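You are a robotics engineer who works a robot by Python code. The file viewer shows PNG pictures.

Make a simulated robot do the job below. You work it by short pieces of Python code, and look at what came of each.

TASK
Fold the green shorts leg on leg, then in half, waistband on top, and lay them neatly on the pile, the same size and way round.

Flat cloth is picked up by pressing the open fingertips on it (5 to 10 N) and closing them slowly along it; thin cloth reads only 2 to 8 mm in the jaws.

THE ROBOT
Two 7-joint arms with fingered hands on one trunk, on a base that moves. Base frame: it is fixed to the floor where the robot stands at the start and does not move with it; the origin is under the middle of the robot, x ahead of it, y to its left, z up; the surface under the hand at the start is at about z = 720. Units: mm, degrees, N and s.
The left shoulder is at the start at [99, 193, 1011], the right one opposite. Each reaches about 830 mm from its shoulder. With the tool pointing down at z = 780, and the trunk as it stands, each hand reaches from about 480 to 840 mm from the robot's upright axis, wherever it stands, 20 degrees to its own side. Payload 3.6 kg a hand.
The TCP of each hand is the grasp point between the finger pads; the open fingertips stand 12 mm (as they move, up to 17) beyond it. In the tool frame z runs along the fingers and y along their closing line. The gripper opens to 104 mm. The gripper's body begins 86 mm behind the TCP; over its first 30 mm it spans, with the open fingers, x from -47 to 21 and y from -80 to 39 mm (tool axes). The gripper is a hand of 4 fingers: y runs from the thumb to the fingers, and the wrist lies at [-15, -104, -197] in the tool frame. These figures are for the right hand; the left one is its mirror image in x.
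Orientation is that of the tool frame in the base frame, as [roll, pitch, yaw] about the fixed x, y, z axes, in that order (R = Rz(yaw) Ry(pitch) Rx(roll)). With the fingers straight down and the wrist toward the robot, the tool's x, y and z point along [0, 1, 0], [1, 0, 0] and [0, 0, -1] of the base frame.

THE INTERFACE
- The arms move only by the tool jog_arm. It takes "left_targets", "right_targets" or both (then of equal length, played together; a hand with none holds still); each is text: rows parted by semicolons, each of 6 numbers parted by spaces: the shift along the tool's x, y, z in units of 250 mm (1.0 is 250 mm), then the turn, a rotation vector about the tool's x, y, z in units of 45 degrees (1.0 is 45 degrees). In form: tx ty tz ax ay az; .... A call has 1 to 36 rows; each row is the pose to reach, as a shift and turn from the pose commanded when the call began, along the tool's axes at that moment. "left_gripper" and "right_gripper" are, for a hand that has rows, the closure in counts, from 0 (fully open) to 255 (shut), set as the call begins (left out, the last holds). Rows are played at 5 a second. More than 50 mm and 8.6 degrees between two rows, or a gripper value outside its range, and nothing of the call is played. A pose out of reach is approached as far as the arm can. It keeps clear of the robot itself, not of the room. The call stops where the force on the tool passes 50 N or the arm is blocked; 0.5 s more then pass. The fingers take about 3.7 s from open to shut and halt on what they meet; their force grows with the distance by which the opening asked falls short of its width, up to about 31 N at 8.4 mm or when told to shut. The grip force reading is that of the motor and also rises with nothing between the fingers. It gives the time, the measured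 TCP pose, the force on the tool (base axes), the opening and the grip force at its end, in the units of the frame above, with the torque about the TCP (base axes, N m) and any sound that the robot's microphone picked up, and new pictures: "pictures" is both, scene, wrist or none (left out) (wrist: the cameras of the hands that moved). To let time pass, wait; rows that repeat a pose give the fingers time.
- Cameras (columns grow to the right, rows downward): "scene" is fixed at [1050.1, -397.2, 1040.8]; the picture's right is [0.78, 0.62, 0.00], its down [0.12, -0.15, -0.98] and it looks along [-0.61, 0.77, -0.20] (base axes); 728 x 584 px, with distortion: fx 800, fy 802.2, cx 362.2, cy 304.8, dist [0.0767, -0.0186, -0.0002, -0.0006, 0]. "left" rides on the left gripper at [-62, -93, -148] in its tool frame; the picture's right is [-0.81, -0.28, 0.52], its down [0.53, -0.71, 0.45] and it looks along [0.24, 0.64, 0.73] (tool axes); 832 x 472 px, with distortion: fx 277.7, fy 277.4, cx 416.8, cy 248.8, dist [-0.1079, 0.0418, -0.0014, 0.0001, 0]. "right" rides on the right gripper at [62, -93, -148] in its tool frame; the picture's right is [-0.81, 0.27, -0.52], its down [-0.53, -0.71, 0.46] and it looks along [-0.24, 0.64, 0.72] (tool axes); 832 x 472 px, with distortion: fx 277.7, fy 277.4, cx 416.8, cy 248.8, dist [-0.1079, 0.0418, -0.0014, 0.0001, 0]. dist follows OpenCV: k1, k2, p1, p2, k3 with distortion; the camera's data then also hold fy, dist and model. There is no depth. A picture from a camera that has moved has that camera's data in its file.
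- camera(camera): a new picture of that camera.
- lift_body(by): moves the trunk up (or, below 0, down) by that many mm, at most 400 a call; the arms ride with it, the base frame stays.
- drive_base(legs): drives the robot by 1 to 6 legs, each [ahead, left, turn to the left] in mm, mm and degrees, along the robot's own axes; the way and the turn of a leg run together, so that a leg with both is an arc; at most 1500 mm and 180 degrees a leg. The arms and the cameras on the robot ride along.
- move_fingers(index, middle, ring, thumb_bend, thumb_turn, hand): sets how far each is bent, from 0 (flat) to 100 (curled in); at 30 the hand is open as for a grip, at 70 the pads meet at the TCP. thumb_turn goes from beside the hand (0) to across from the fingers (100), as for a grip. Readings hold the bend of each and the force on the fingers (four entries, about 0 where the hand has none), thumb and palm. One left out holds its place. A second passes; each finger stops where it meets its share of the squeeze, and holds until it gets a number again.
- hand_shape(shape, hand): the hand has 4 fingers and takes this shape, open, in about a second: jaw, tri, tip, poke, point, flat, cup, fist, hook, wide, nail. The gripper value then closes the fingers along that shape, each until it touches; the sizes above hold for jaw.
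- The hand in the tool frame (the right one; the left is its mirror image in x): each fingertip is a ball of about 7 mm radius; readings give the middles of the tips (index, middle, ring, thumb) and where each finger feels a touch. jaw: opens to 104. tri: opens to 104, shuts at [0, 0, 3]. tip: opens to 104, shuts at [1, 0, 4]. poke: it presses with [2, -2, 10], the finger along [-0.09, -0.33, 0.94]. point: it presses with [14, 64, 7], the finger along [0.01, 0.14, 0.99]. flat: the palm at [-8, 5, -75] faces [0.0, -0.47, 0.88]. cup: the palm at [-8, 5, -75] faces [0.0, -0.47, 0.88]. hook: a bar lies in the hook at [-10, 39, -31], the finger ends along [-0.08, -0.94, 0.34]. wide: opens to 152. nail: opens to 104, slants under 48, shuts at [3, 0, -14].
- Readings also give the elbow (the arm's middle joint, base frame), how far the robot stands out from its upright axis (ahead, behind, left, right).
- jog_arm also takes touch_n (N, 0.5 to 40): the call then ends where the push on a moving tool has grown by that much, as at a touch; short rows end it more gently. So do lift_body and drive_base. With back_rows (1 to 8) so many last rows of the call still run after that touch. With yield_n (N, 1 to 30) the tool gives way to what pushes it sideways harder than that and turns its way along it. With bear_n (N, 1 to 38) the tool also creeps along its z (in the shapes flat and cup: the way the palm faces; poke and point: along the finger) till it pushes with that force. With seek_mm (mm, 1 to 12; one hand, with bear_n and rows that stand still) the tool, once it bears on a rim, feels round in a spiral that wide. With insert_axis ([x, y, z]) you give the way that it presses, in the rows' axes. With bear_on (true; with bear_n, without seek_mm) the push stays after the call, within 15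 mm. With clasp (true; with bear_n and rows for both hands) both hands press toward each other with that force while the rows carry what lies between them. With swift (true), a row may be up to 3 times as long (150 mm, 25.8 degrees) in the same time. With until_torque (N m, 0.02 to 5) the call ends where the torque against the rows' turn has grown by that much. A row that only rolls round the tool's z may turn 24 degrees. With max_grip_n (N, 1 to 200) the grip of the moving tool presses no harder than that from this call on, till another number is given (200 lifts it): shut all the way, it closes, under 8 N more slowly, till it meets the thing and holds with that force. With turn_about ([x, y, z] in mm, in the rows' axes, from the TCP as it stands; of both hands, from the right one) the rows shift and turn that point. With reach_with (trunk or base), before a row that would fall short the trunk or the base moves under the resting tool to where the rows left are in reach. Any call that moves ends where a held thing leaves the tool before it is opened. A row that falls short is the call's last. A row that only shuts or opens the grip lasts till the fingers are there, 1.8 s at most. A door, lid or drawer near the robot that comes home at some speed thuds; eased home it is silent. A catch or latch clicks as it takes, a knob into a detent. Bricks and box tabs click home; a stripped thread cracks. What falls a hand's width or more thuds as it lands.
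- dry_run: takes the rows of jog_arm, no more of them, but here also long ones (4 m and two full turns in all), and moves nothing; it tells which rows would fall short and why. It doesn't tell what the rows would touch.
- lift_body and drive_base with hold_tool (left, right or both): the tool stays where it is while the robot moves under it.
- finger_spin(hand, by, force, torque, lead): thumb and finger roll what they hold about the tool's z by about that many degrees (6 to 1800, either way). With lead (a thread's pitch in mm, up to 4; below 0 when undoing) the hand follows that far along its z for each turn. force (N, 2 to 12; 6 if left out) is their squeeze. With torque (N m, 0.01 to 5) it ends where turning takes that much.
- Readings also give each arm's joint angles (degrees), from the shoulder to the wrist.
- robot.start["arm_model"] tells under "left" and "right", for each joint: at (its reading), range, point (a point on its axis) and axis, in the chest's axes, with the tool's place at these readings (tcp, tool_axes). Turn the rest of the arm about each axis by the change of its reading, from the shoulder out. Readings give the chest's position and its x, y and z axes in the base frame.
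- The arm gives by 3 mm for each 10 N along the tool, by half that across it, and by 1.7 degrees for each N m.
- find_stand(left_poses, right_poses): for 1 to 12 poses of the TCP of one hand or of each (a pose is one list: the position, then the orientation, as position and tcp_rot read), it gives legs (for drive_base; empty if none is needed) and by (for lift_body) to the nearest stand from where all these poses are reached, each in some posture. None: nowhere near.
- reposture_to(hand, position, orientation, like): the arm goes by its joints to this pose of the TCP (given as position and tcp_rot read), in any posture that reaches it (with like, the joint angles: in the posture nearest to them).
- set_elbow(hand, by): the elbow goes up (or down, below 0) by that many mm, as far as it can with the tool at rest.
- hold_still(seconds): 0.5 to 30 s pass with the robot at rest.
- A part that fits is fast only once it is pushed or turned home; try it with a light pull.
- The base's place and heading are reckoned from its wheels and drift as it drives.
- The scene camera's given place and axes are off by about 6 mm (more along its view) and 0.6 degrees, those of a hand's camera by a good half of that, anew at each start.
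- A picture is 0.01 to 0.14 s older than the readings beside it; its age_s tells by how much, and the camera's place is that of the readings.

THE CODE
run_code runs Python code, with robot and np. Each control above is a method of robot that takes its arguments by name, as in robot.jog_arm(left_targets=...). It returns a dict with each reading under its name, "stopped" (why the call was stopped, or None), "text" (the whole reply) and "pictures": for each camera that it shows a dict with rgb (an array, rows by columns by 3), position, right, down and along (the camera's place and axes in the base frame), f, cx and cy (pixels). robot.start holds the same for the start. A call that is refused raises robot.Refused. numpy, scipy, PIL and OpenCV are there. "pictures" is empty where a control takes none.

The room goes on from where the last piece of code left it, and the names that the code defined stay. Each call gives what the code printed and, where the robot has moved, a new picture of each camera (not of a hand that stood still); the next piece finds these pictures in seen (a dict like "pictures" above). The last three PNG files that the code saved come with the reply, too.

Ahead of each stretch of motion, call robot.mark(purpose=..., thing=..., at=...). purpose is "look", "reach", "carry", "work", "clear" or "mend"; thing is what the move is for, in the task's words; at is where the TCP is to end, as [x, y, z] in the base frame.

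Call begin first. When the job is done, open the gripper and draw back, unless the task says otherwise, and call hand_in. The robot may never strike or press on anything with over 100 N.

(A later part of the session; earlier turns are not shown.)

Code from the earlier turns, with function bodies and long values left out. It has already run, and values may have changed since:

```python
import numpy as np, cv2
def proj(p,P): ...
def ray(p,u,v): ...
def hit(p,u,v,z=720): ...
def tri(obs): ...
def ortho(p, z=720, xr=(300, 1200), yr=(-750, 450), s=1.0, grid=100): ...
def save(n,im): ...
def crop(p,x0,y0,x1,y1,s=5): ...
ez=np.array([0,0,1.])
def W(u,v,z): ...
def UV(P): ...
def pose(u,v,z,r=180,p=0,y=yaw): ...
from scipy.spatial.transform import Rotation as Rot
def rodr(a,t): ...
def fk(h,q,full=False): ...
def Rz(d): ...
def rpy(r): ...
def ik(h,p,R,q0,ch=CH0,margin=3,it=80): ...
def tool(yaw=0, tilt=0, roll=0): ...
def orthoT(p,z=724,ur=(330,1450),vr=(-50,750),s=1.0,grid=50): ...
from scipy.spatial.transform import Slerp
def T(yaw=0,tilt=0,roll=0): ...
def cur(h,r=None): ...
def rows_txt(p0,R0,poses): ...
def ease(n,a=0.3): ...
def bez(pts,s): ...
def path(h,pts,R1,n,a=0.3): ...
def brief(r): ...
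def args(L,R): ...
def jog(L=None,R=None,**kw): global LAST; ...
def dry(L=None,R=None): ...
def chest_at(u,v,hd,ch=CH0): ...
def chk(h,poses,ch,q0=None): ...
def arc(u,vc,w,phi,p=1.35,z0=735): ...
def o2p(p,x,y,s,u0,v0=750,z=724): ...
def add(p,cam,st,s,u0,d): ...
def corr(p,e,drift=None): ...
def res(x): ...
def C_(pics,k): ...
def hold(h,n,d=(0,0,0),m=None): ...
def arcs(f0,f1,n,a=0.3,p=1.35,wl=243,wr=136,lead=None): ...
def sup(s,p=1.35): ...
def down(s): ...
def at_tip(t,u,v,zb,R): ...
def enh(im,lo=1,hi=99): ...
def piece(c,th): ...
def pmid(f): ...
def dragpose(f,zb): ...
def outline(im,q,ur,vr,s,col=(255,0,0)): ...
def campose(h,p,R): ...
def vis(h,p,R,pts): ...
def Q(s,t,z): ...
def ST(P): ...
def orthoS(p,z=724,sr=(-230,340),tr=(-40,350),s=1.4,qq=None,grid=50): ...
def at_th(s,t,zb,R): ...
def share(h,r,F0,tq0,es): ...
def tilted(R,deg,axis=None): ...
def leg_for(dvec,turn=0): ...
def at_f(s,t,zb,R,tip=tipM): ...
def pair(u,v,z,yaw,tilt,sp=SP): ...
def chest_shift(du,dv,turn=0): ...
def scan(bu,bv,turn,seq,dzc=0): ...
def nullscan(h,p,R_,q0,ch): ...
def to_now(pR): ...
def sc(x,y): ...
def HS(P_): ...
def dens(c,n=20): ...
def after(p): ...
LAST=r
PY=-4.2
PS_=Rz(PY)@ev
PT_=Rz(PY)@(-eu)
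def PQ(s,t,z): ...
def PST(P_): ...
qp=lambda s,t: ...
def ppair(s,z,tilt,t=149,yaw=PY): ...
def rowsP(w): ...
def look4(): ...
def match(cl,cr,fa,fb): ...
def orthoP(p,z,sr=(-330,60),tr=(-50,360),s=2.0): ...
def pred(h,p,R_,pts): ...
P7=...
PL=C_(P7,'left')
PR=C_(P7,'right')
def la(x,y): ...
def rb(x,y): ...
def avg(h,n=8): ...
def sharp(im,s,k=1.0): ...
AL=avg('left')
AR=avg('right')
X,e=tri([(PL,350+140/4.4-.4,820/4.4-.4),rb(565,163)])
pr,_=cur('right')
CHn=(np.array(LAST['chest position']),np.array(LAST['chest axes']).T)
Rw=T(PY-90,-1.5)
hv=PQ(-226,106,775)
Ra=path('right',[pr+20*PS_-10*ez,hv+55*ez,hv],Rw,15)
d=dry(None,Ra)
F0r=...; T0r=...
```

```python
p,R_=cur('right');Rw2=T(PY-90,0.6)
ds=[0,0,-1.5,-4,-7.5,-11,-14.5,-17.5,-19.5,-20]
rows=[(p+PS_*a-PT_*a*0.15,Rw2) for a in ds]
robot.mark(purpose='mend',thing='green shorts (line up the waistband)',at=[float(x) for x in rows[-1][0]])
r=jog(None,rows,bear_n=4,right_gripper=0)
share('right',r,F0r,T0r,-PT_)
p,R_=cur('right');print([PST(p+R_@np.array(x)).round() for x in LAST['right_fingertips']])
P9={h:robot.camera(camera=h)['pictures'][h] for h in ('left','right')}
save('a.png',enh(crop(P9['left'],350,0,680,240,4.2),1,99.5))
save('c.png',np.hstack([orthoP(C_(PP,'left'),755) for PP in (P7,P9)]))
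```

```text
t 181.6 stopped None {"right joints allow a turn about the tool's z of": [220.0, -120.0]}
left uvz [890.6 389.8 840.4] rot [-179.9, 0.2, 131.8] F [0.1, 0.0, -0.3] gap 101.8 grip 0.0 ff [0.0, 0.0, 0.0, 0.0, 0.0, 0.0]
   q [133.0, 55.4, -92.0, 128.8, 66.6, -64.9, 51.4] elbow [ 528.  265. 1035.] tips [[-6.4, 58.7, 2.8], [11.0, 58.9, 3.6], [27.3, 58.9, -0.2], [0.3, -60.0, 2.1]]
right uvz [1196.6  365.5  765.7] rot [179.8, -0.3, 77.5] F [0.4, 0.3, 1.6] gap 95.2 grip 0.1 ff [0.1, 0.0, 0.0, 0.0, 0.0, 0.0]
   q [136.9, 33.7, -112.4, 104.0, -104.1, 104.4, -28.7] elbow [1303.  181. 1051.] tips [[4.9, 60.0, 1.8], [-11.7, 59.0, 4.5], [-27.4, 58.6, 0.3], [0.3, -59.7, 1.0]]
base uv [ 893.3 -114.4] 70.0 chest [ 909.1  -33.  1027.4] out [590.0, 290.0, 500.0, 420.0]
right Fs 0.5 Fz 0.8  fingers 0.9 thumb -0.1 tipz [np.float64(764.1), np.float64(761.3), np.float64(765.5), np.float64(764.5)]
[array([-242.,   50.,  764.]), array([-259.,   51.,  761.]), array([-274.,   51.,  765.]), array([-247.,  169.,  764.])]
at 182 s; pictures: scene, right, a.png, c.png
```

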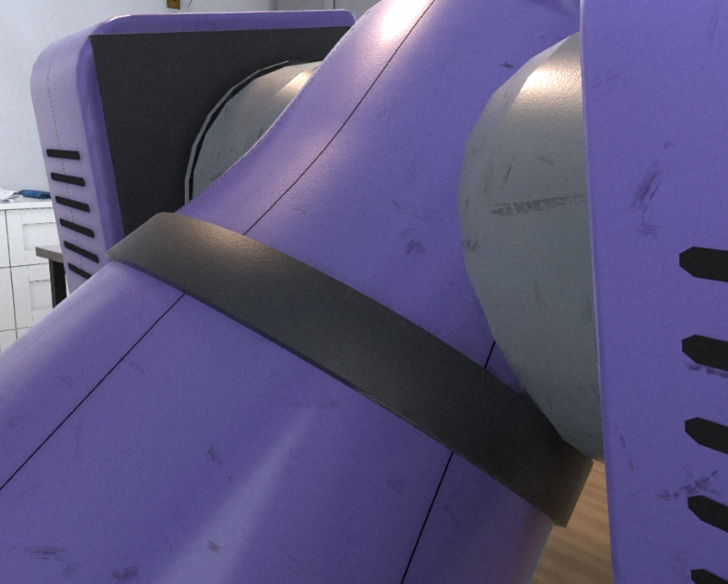

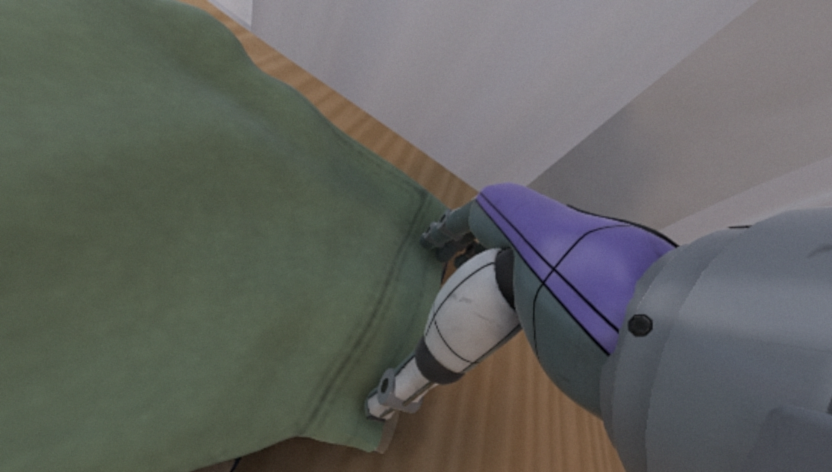

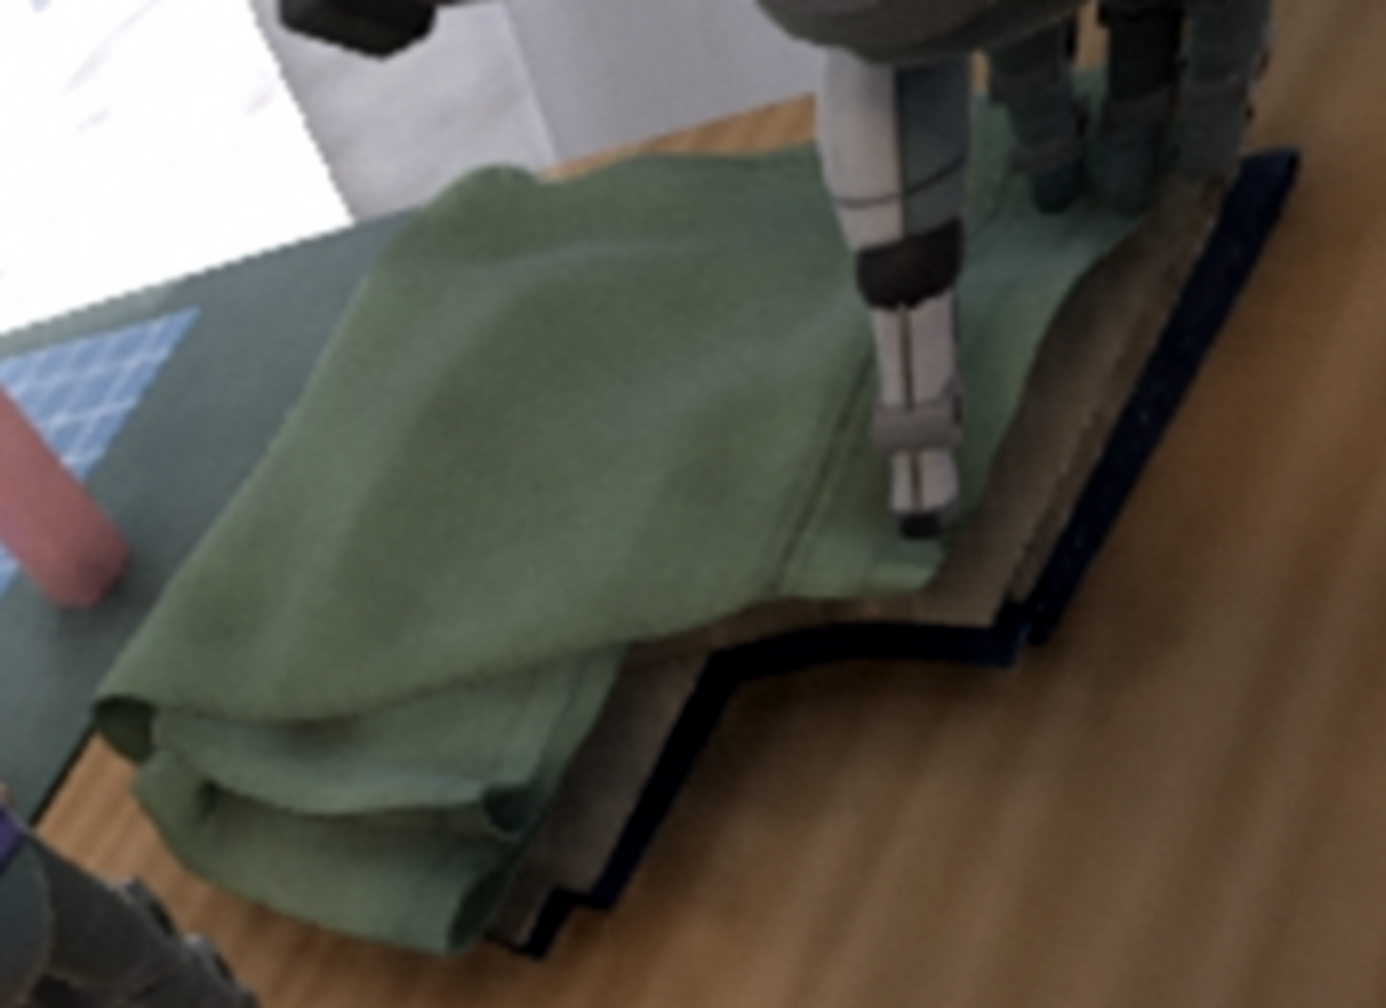

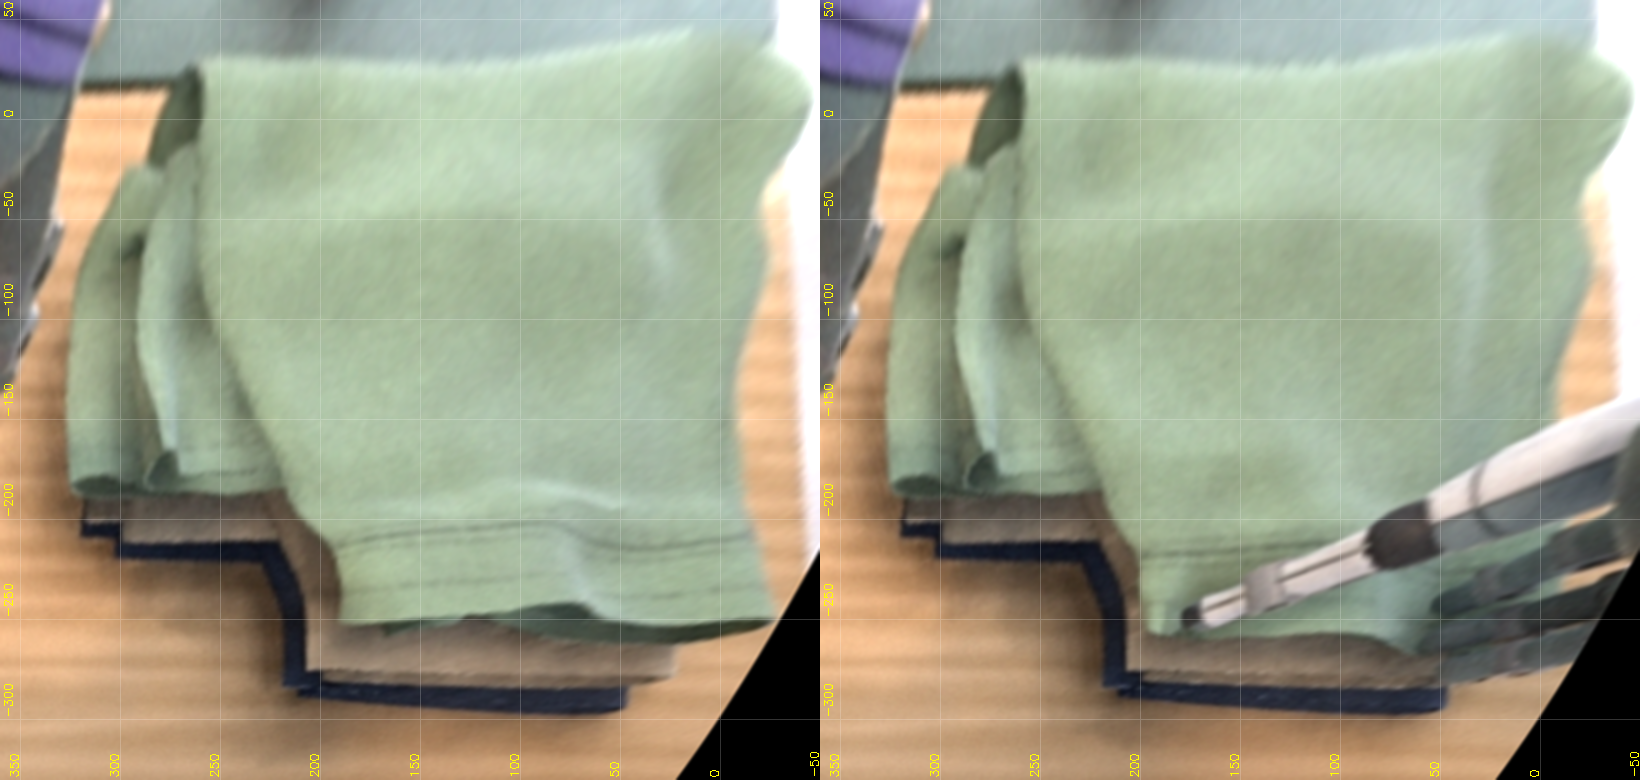

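```python
p,R_=cur('right')
eR=(W(1185,290,900),T(-20,0))
Rb=[(p+4*ez,R_),(p+14*ez,R_),(p+30*ez,R_)]
sl=Slerp([0,1],Rot.from_matrix([R_,eR[1]]))
for e in [0.07,0.16,0.26,0.37,0.48,0.59,0.70,0.80,0.89,0.96,1.0]:
    Rb.append((bez([p+30*ez,p+110*ez,eR[0]],e),sl(e).as_matrix()))
chk('right',Rb[4::3],CHn);d=dry(None,Rb)
if 'every row' in d['text']:
    robot.mark(purpose='clear',thing='folded green shorts on the pile',at=[float(x) for x in eR[0]])
    r=jog(None,Rb)
    P10={h:avg(h,4) for h in ('left','right')}
    save('a.png',sharp(crop(P10['left'],350,0,680,240,4.2),5,0.8));save('b.png',sharp(crop(P10['right'],170,50,520,350,3.8),5,0.8))
    for h in P10:P10[h]['rgb']=P10[h]['rgb'].astype(np.uint8)
    save('c.png',np.hstack([orthoP(C_(P10,h),757) for h in ('left','right')]))
```

```text
right [1196.  364.  820.] err 0.1 [ 144.   38. -111.  111. -105.  105.  -40.] [1317.  161. 1082.]
right [1194.  348.  860.] err 0.0 [ 151.   47. -110.  123. -109.   99.  -60.] [1348.  118. 1101.]
right [1189.  317.  888.] err 0.0 [ 157.   58. -107.  134. -110.   90.  -82.] [1380.   59. 1100.]
right [1185.  290.  900.] err 0.2 [ 159.   67. -106.  140. -108.   84.  -98.] [1397.   16. 1088.]
every row is in reach
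right fingertips at the last pose, as now bent (base frame): [[1233.0, 161.0, 895.0], [1252.0, 161.0, 896.0], [1267.0, 153.0, 900.0], [1186.0, 61.0, 899.0]]
t 187.2 stopped None {"right joints allow a turn about the tool's z of": [290.0, -50.0]}
left uvz [890.6 389.8 840.4] rot [-179.9, 0.2, 131.8] F [0.1, -0.1, -0.3] gap 101.8 grip 0.1 ff [0.0, 0.0, 0.1, 0.0, 0.1, 0.0]
   q [133.0, 55.4, -92.0, 128.8, 66.5, -64.8, 51.4] elbow [ 528.  265. 1035.] tips [[-6.4, 58.7, 2.8], [11.0, 58.9, 3.6], [27.3, 58.9, -0.2], [0.3, -60.0, 2.1]]
right uvz [1184.6  290.2  899.8] rot [-179.9, 0.0, 151.7] F [0.0, -0.3, 0.3] gap 96.9 grip 0.1 ff [0.0, 0.0, 0.1, 0.0, 0.1, 0.1]
   q [151.2, 67.5, -96.7, 139.5, -108.5, 86.9, -99.6] elbow [1400.   22. 1072.] tips [[5.5, 54.7, 3.5], [-11.7, 59.0, 4.5], [-27.4, 58.6, 0.3], [0.3, -59.7, 1.0]]
base uv [ 893.3 -114.4] 70.0 chest [ 909.1  -33.  1027.6] out [570.0, 290.0, 500.0, 530.0]
at 188 s; pictures: scene, right, a.png, b.png, c.png
```

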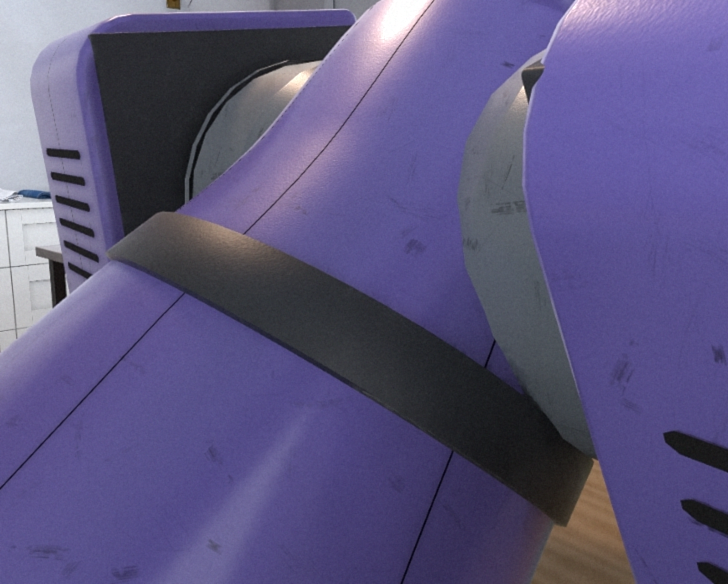

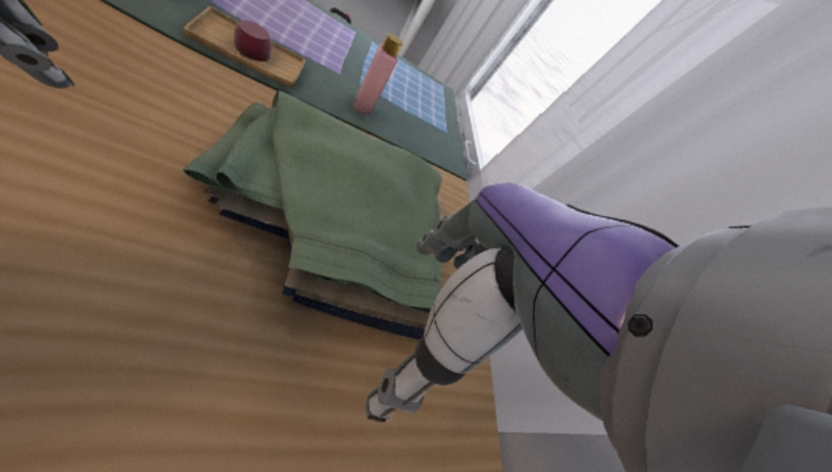

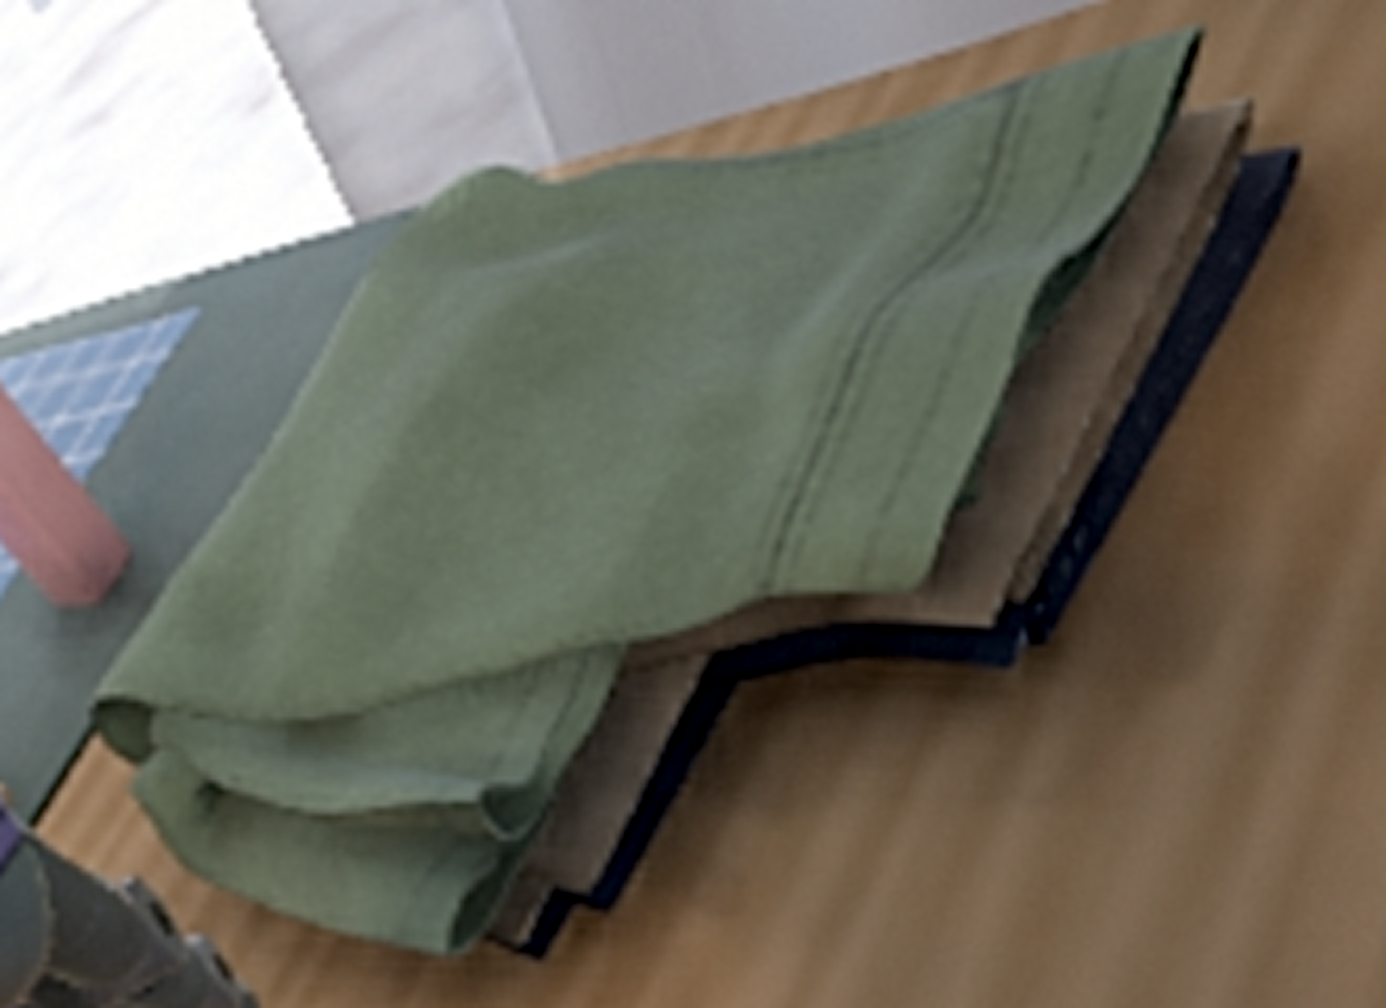

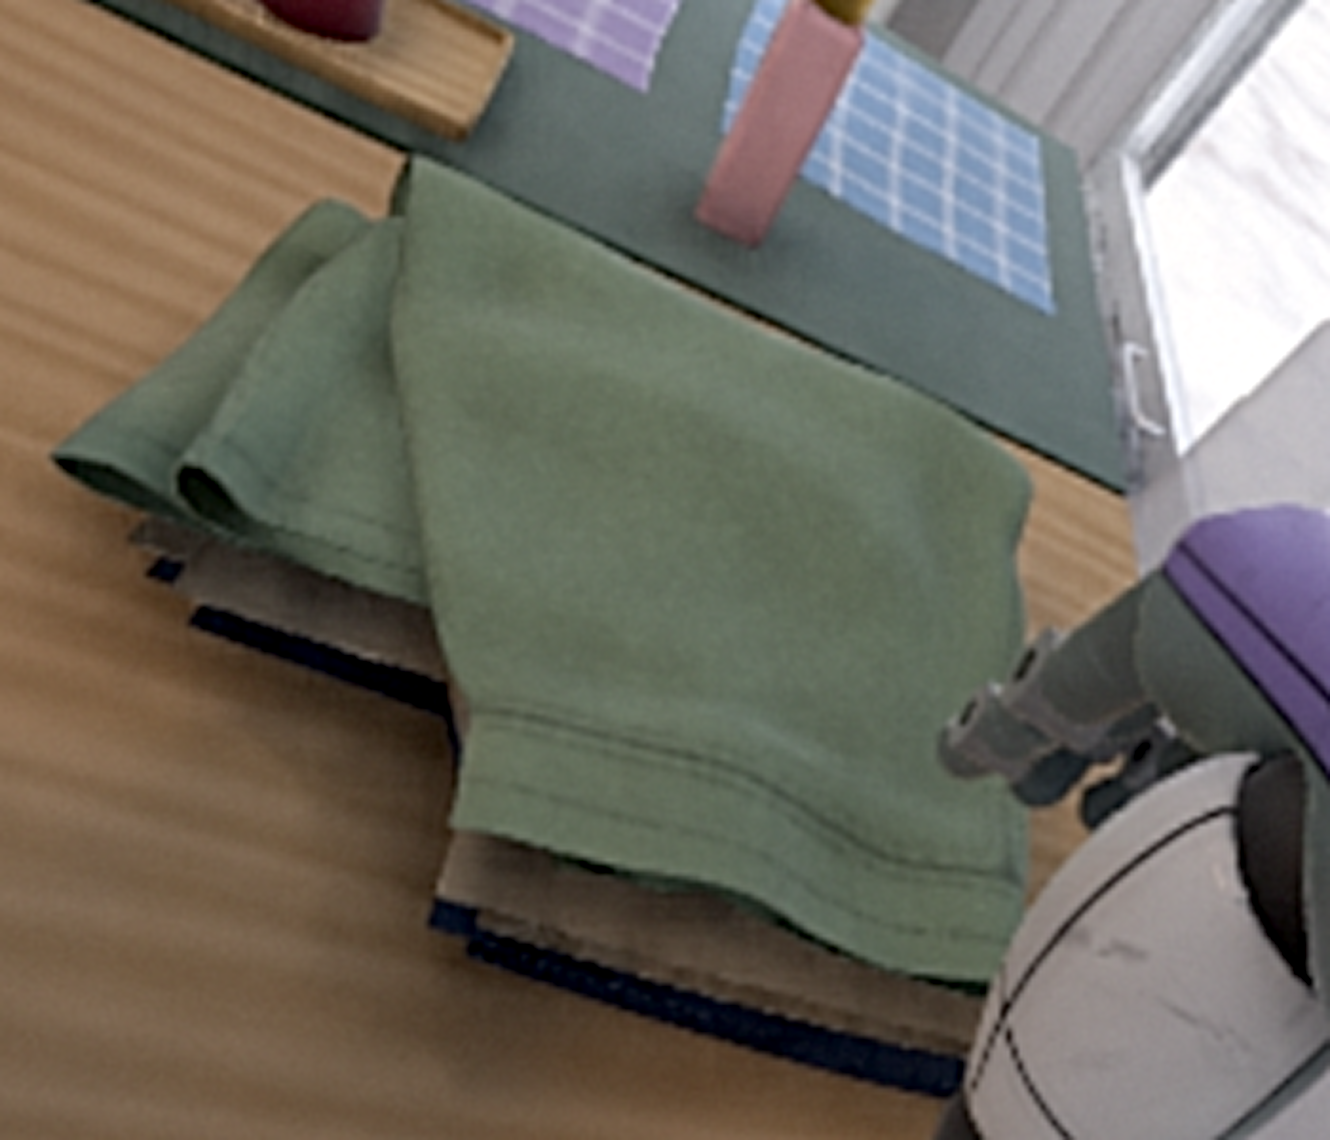

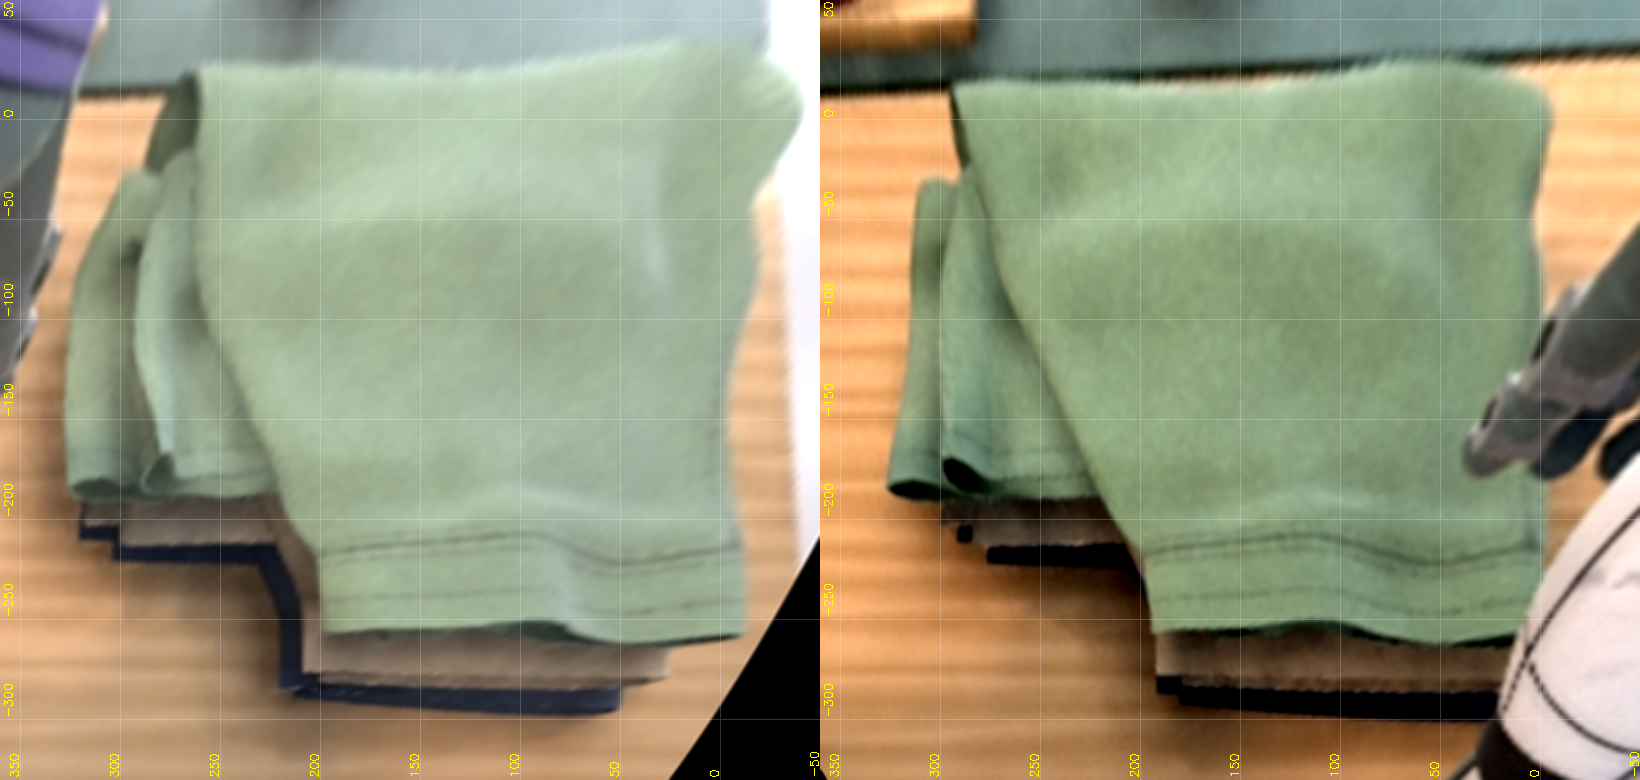

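```python
PL=C_(AL,'left');PR=C_(AR,'right')
for nm,a,b in [('inner front',(360+26.5-.45,125+46-.45),(185+1003/9-.44,70+262/9-.44)),('shoulder',(360+21.8-.45,125+60.5-.45),(185+860/9-.44,70+205/9-.44))]:
    X,e=tri([(PL,*a),(PR,*b)]);print(nm,PST(X).round(1),np.round(e[0],1))
PR2=C_(P10,'right')
for nm,a,b in [('inner front',(360+26.5-.45,125+46-.45),(170+390/3.8-.37,50+220/3.8-.37)),('shoulder',(360+21.8-.45,125+60.5-.45),(170+325/3.8-.37,50+200/3.8-.37)),('loop bottom',(360+22.5-.45,125+56.5-.45),(170+393/3.8-.37,50+212/3.8-.37))]:
    X,e=tri([(PL,*a),(PR2,*b)]);print(nm,PST(X).round(1),np.round(e[0],1))
CHn=(np.array(LAST['chest position']),np.array(LAST['chest axes']).T)
for s_,tl_,yl in [(-16,-10,PY),(-16,-6,PY),(-16,-10,PY-10),(-20,-8,PY-6)]:
    print(s_,tl_,yl)
    chk('left',[(PQ(s_,240,775),T(yl,tl_))],CHn,[124.9,-3.8,-92.7,41.4,65.1,-69.1,58.1]);chk('right',[(PQ(s_,58,775),T(PY,tl_))],CHn,[123.2,32.2,-88.9,54.1,-101.2,57.4,-162.6])
```

```text
Traceback (most recent call last):
  File "code89", line 1, in <module>
    PL=C_(AL,'left');PR=C_(AR,'right')
  File "code12", line 31, in C_
    def C_(pics,k): return corr(pics[k],CE[k])
                                ~~~~^^^
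KeyError: 'left'
at 188 s; pictures: none, as the robot has not moved
```

```python
PL=C_({'left':AL},'left');PR=C_({'right':AR},'right')
for nm,a,b in [('inner front',(360+26.5-.45,125+46-.45),(185+1003/9-.44,70+262/9-.44)),('shoulder',(360+21.8-.45,125+60.5-.45),(185+860/9-.44,70+205/9-.44))]:
    X,e=tri([(PL,*a),(PR,*b)]);print(nm,PST(X).round(1),np.round(e[0],1))
PR2=C_(P10,'right')
for nm,a,b in [('inner front',(360+26.5-.45,125+46-.45),(170+390/3.8-.37,50+220/3.8-.37)),('shoulder',(360+21.8-.45,125+60.5-.45),(170+325/3.8-.37,50+200/3.8-.37)),('loop bottom',(360+22.5-.45,125+56.5-.45),(170+393/3.8-.37,50+212/3.8-.37))]:
    X,e=tri([(PL,*a),(PR2,*b)]);print(nm,PST(X).round(1),np.round(e[0],1))
CHn=(np.array(LAST['chest position']),np.array(LAST['chest axes']).T)
for s_,tl_,yl in [(-16,-10,PY),(-16,-6,PY),(-16,-10,PY-10),(-20,-8,PY-6)]:
    print(s_,tl_,yl)
    chk('left',[(PQ(s_,240,775),T(yl,tl_))],CHn,[124.9,-3.8,-92.7,41.4,65.1,-69.1,58.1]);chk('right',[(PQ(s_,58,775),T(PY,tl_))],CHn,[123.2,32.2,-88.9,54.1,-101.2,57.4,-162.6])
```

```text
inner front [-46.3 280.8 775.8] 1.7
shoulder [-50.  302.5 772.2] 1.3
inner front [-50.4 282.3 778.1] 2.1
shoulder [-52.3 303.3 774.1] 1.1
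loop bottom [-24.6 287.9 759. ] 0.1
-16 -10 -4.2
left [1083.  606.  775.] err 16.3 [124. -11. -94.  22.  73. -65.  45.] [ 871.  297. 1000.]
right [1265.  592.  775.] err 13.1 [ 127.   22.  -98.   37.  -90.   56. -169.] [1251.  220. 1009.]
-16 -6 -4.2
left [1083.  606.  775.] err 3.2 [124. -16. -90.  13.  68. -62.  42.] [895. 283. 998.]
right [1265.  592.  775.] err 5.0 [ 126.   24.  -98.   40.  -90.   53. -169.] [1259.  215. 1008.]
-16 -10 -14.2
left [1083.  606.  775.] err 14.6 [124. -11. -91.  20.  75. -63.  32.] [870. 297. 998.]
right [1265.  592.  775.] err 13.1 [ 127.   22.  -98.   37.  -90.   56. -169.] [1251.  220. 1009.]
-20 -8 -10.2
left [1083.  602.  775.] err 3.8 [124. -15. -89.  14.  71. -62.  35.] [887. 288. 999.]
right [1265.  588.  775.] err 7.0 [ 127.   24.  -98.   39.  -90.   55. -169.] [1258.  216. 1009.]
at 188 s; pictures: none, as the robot has not moved
```

Request:
hand_in()

```text
Handed in.
```

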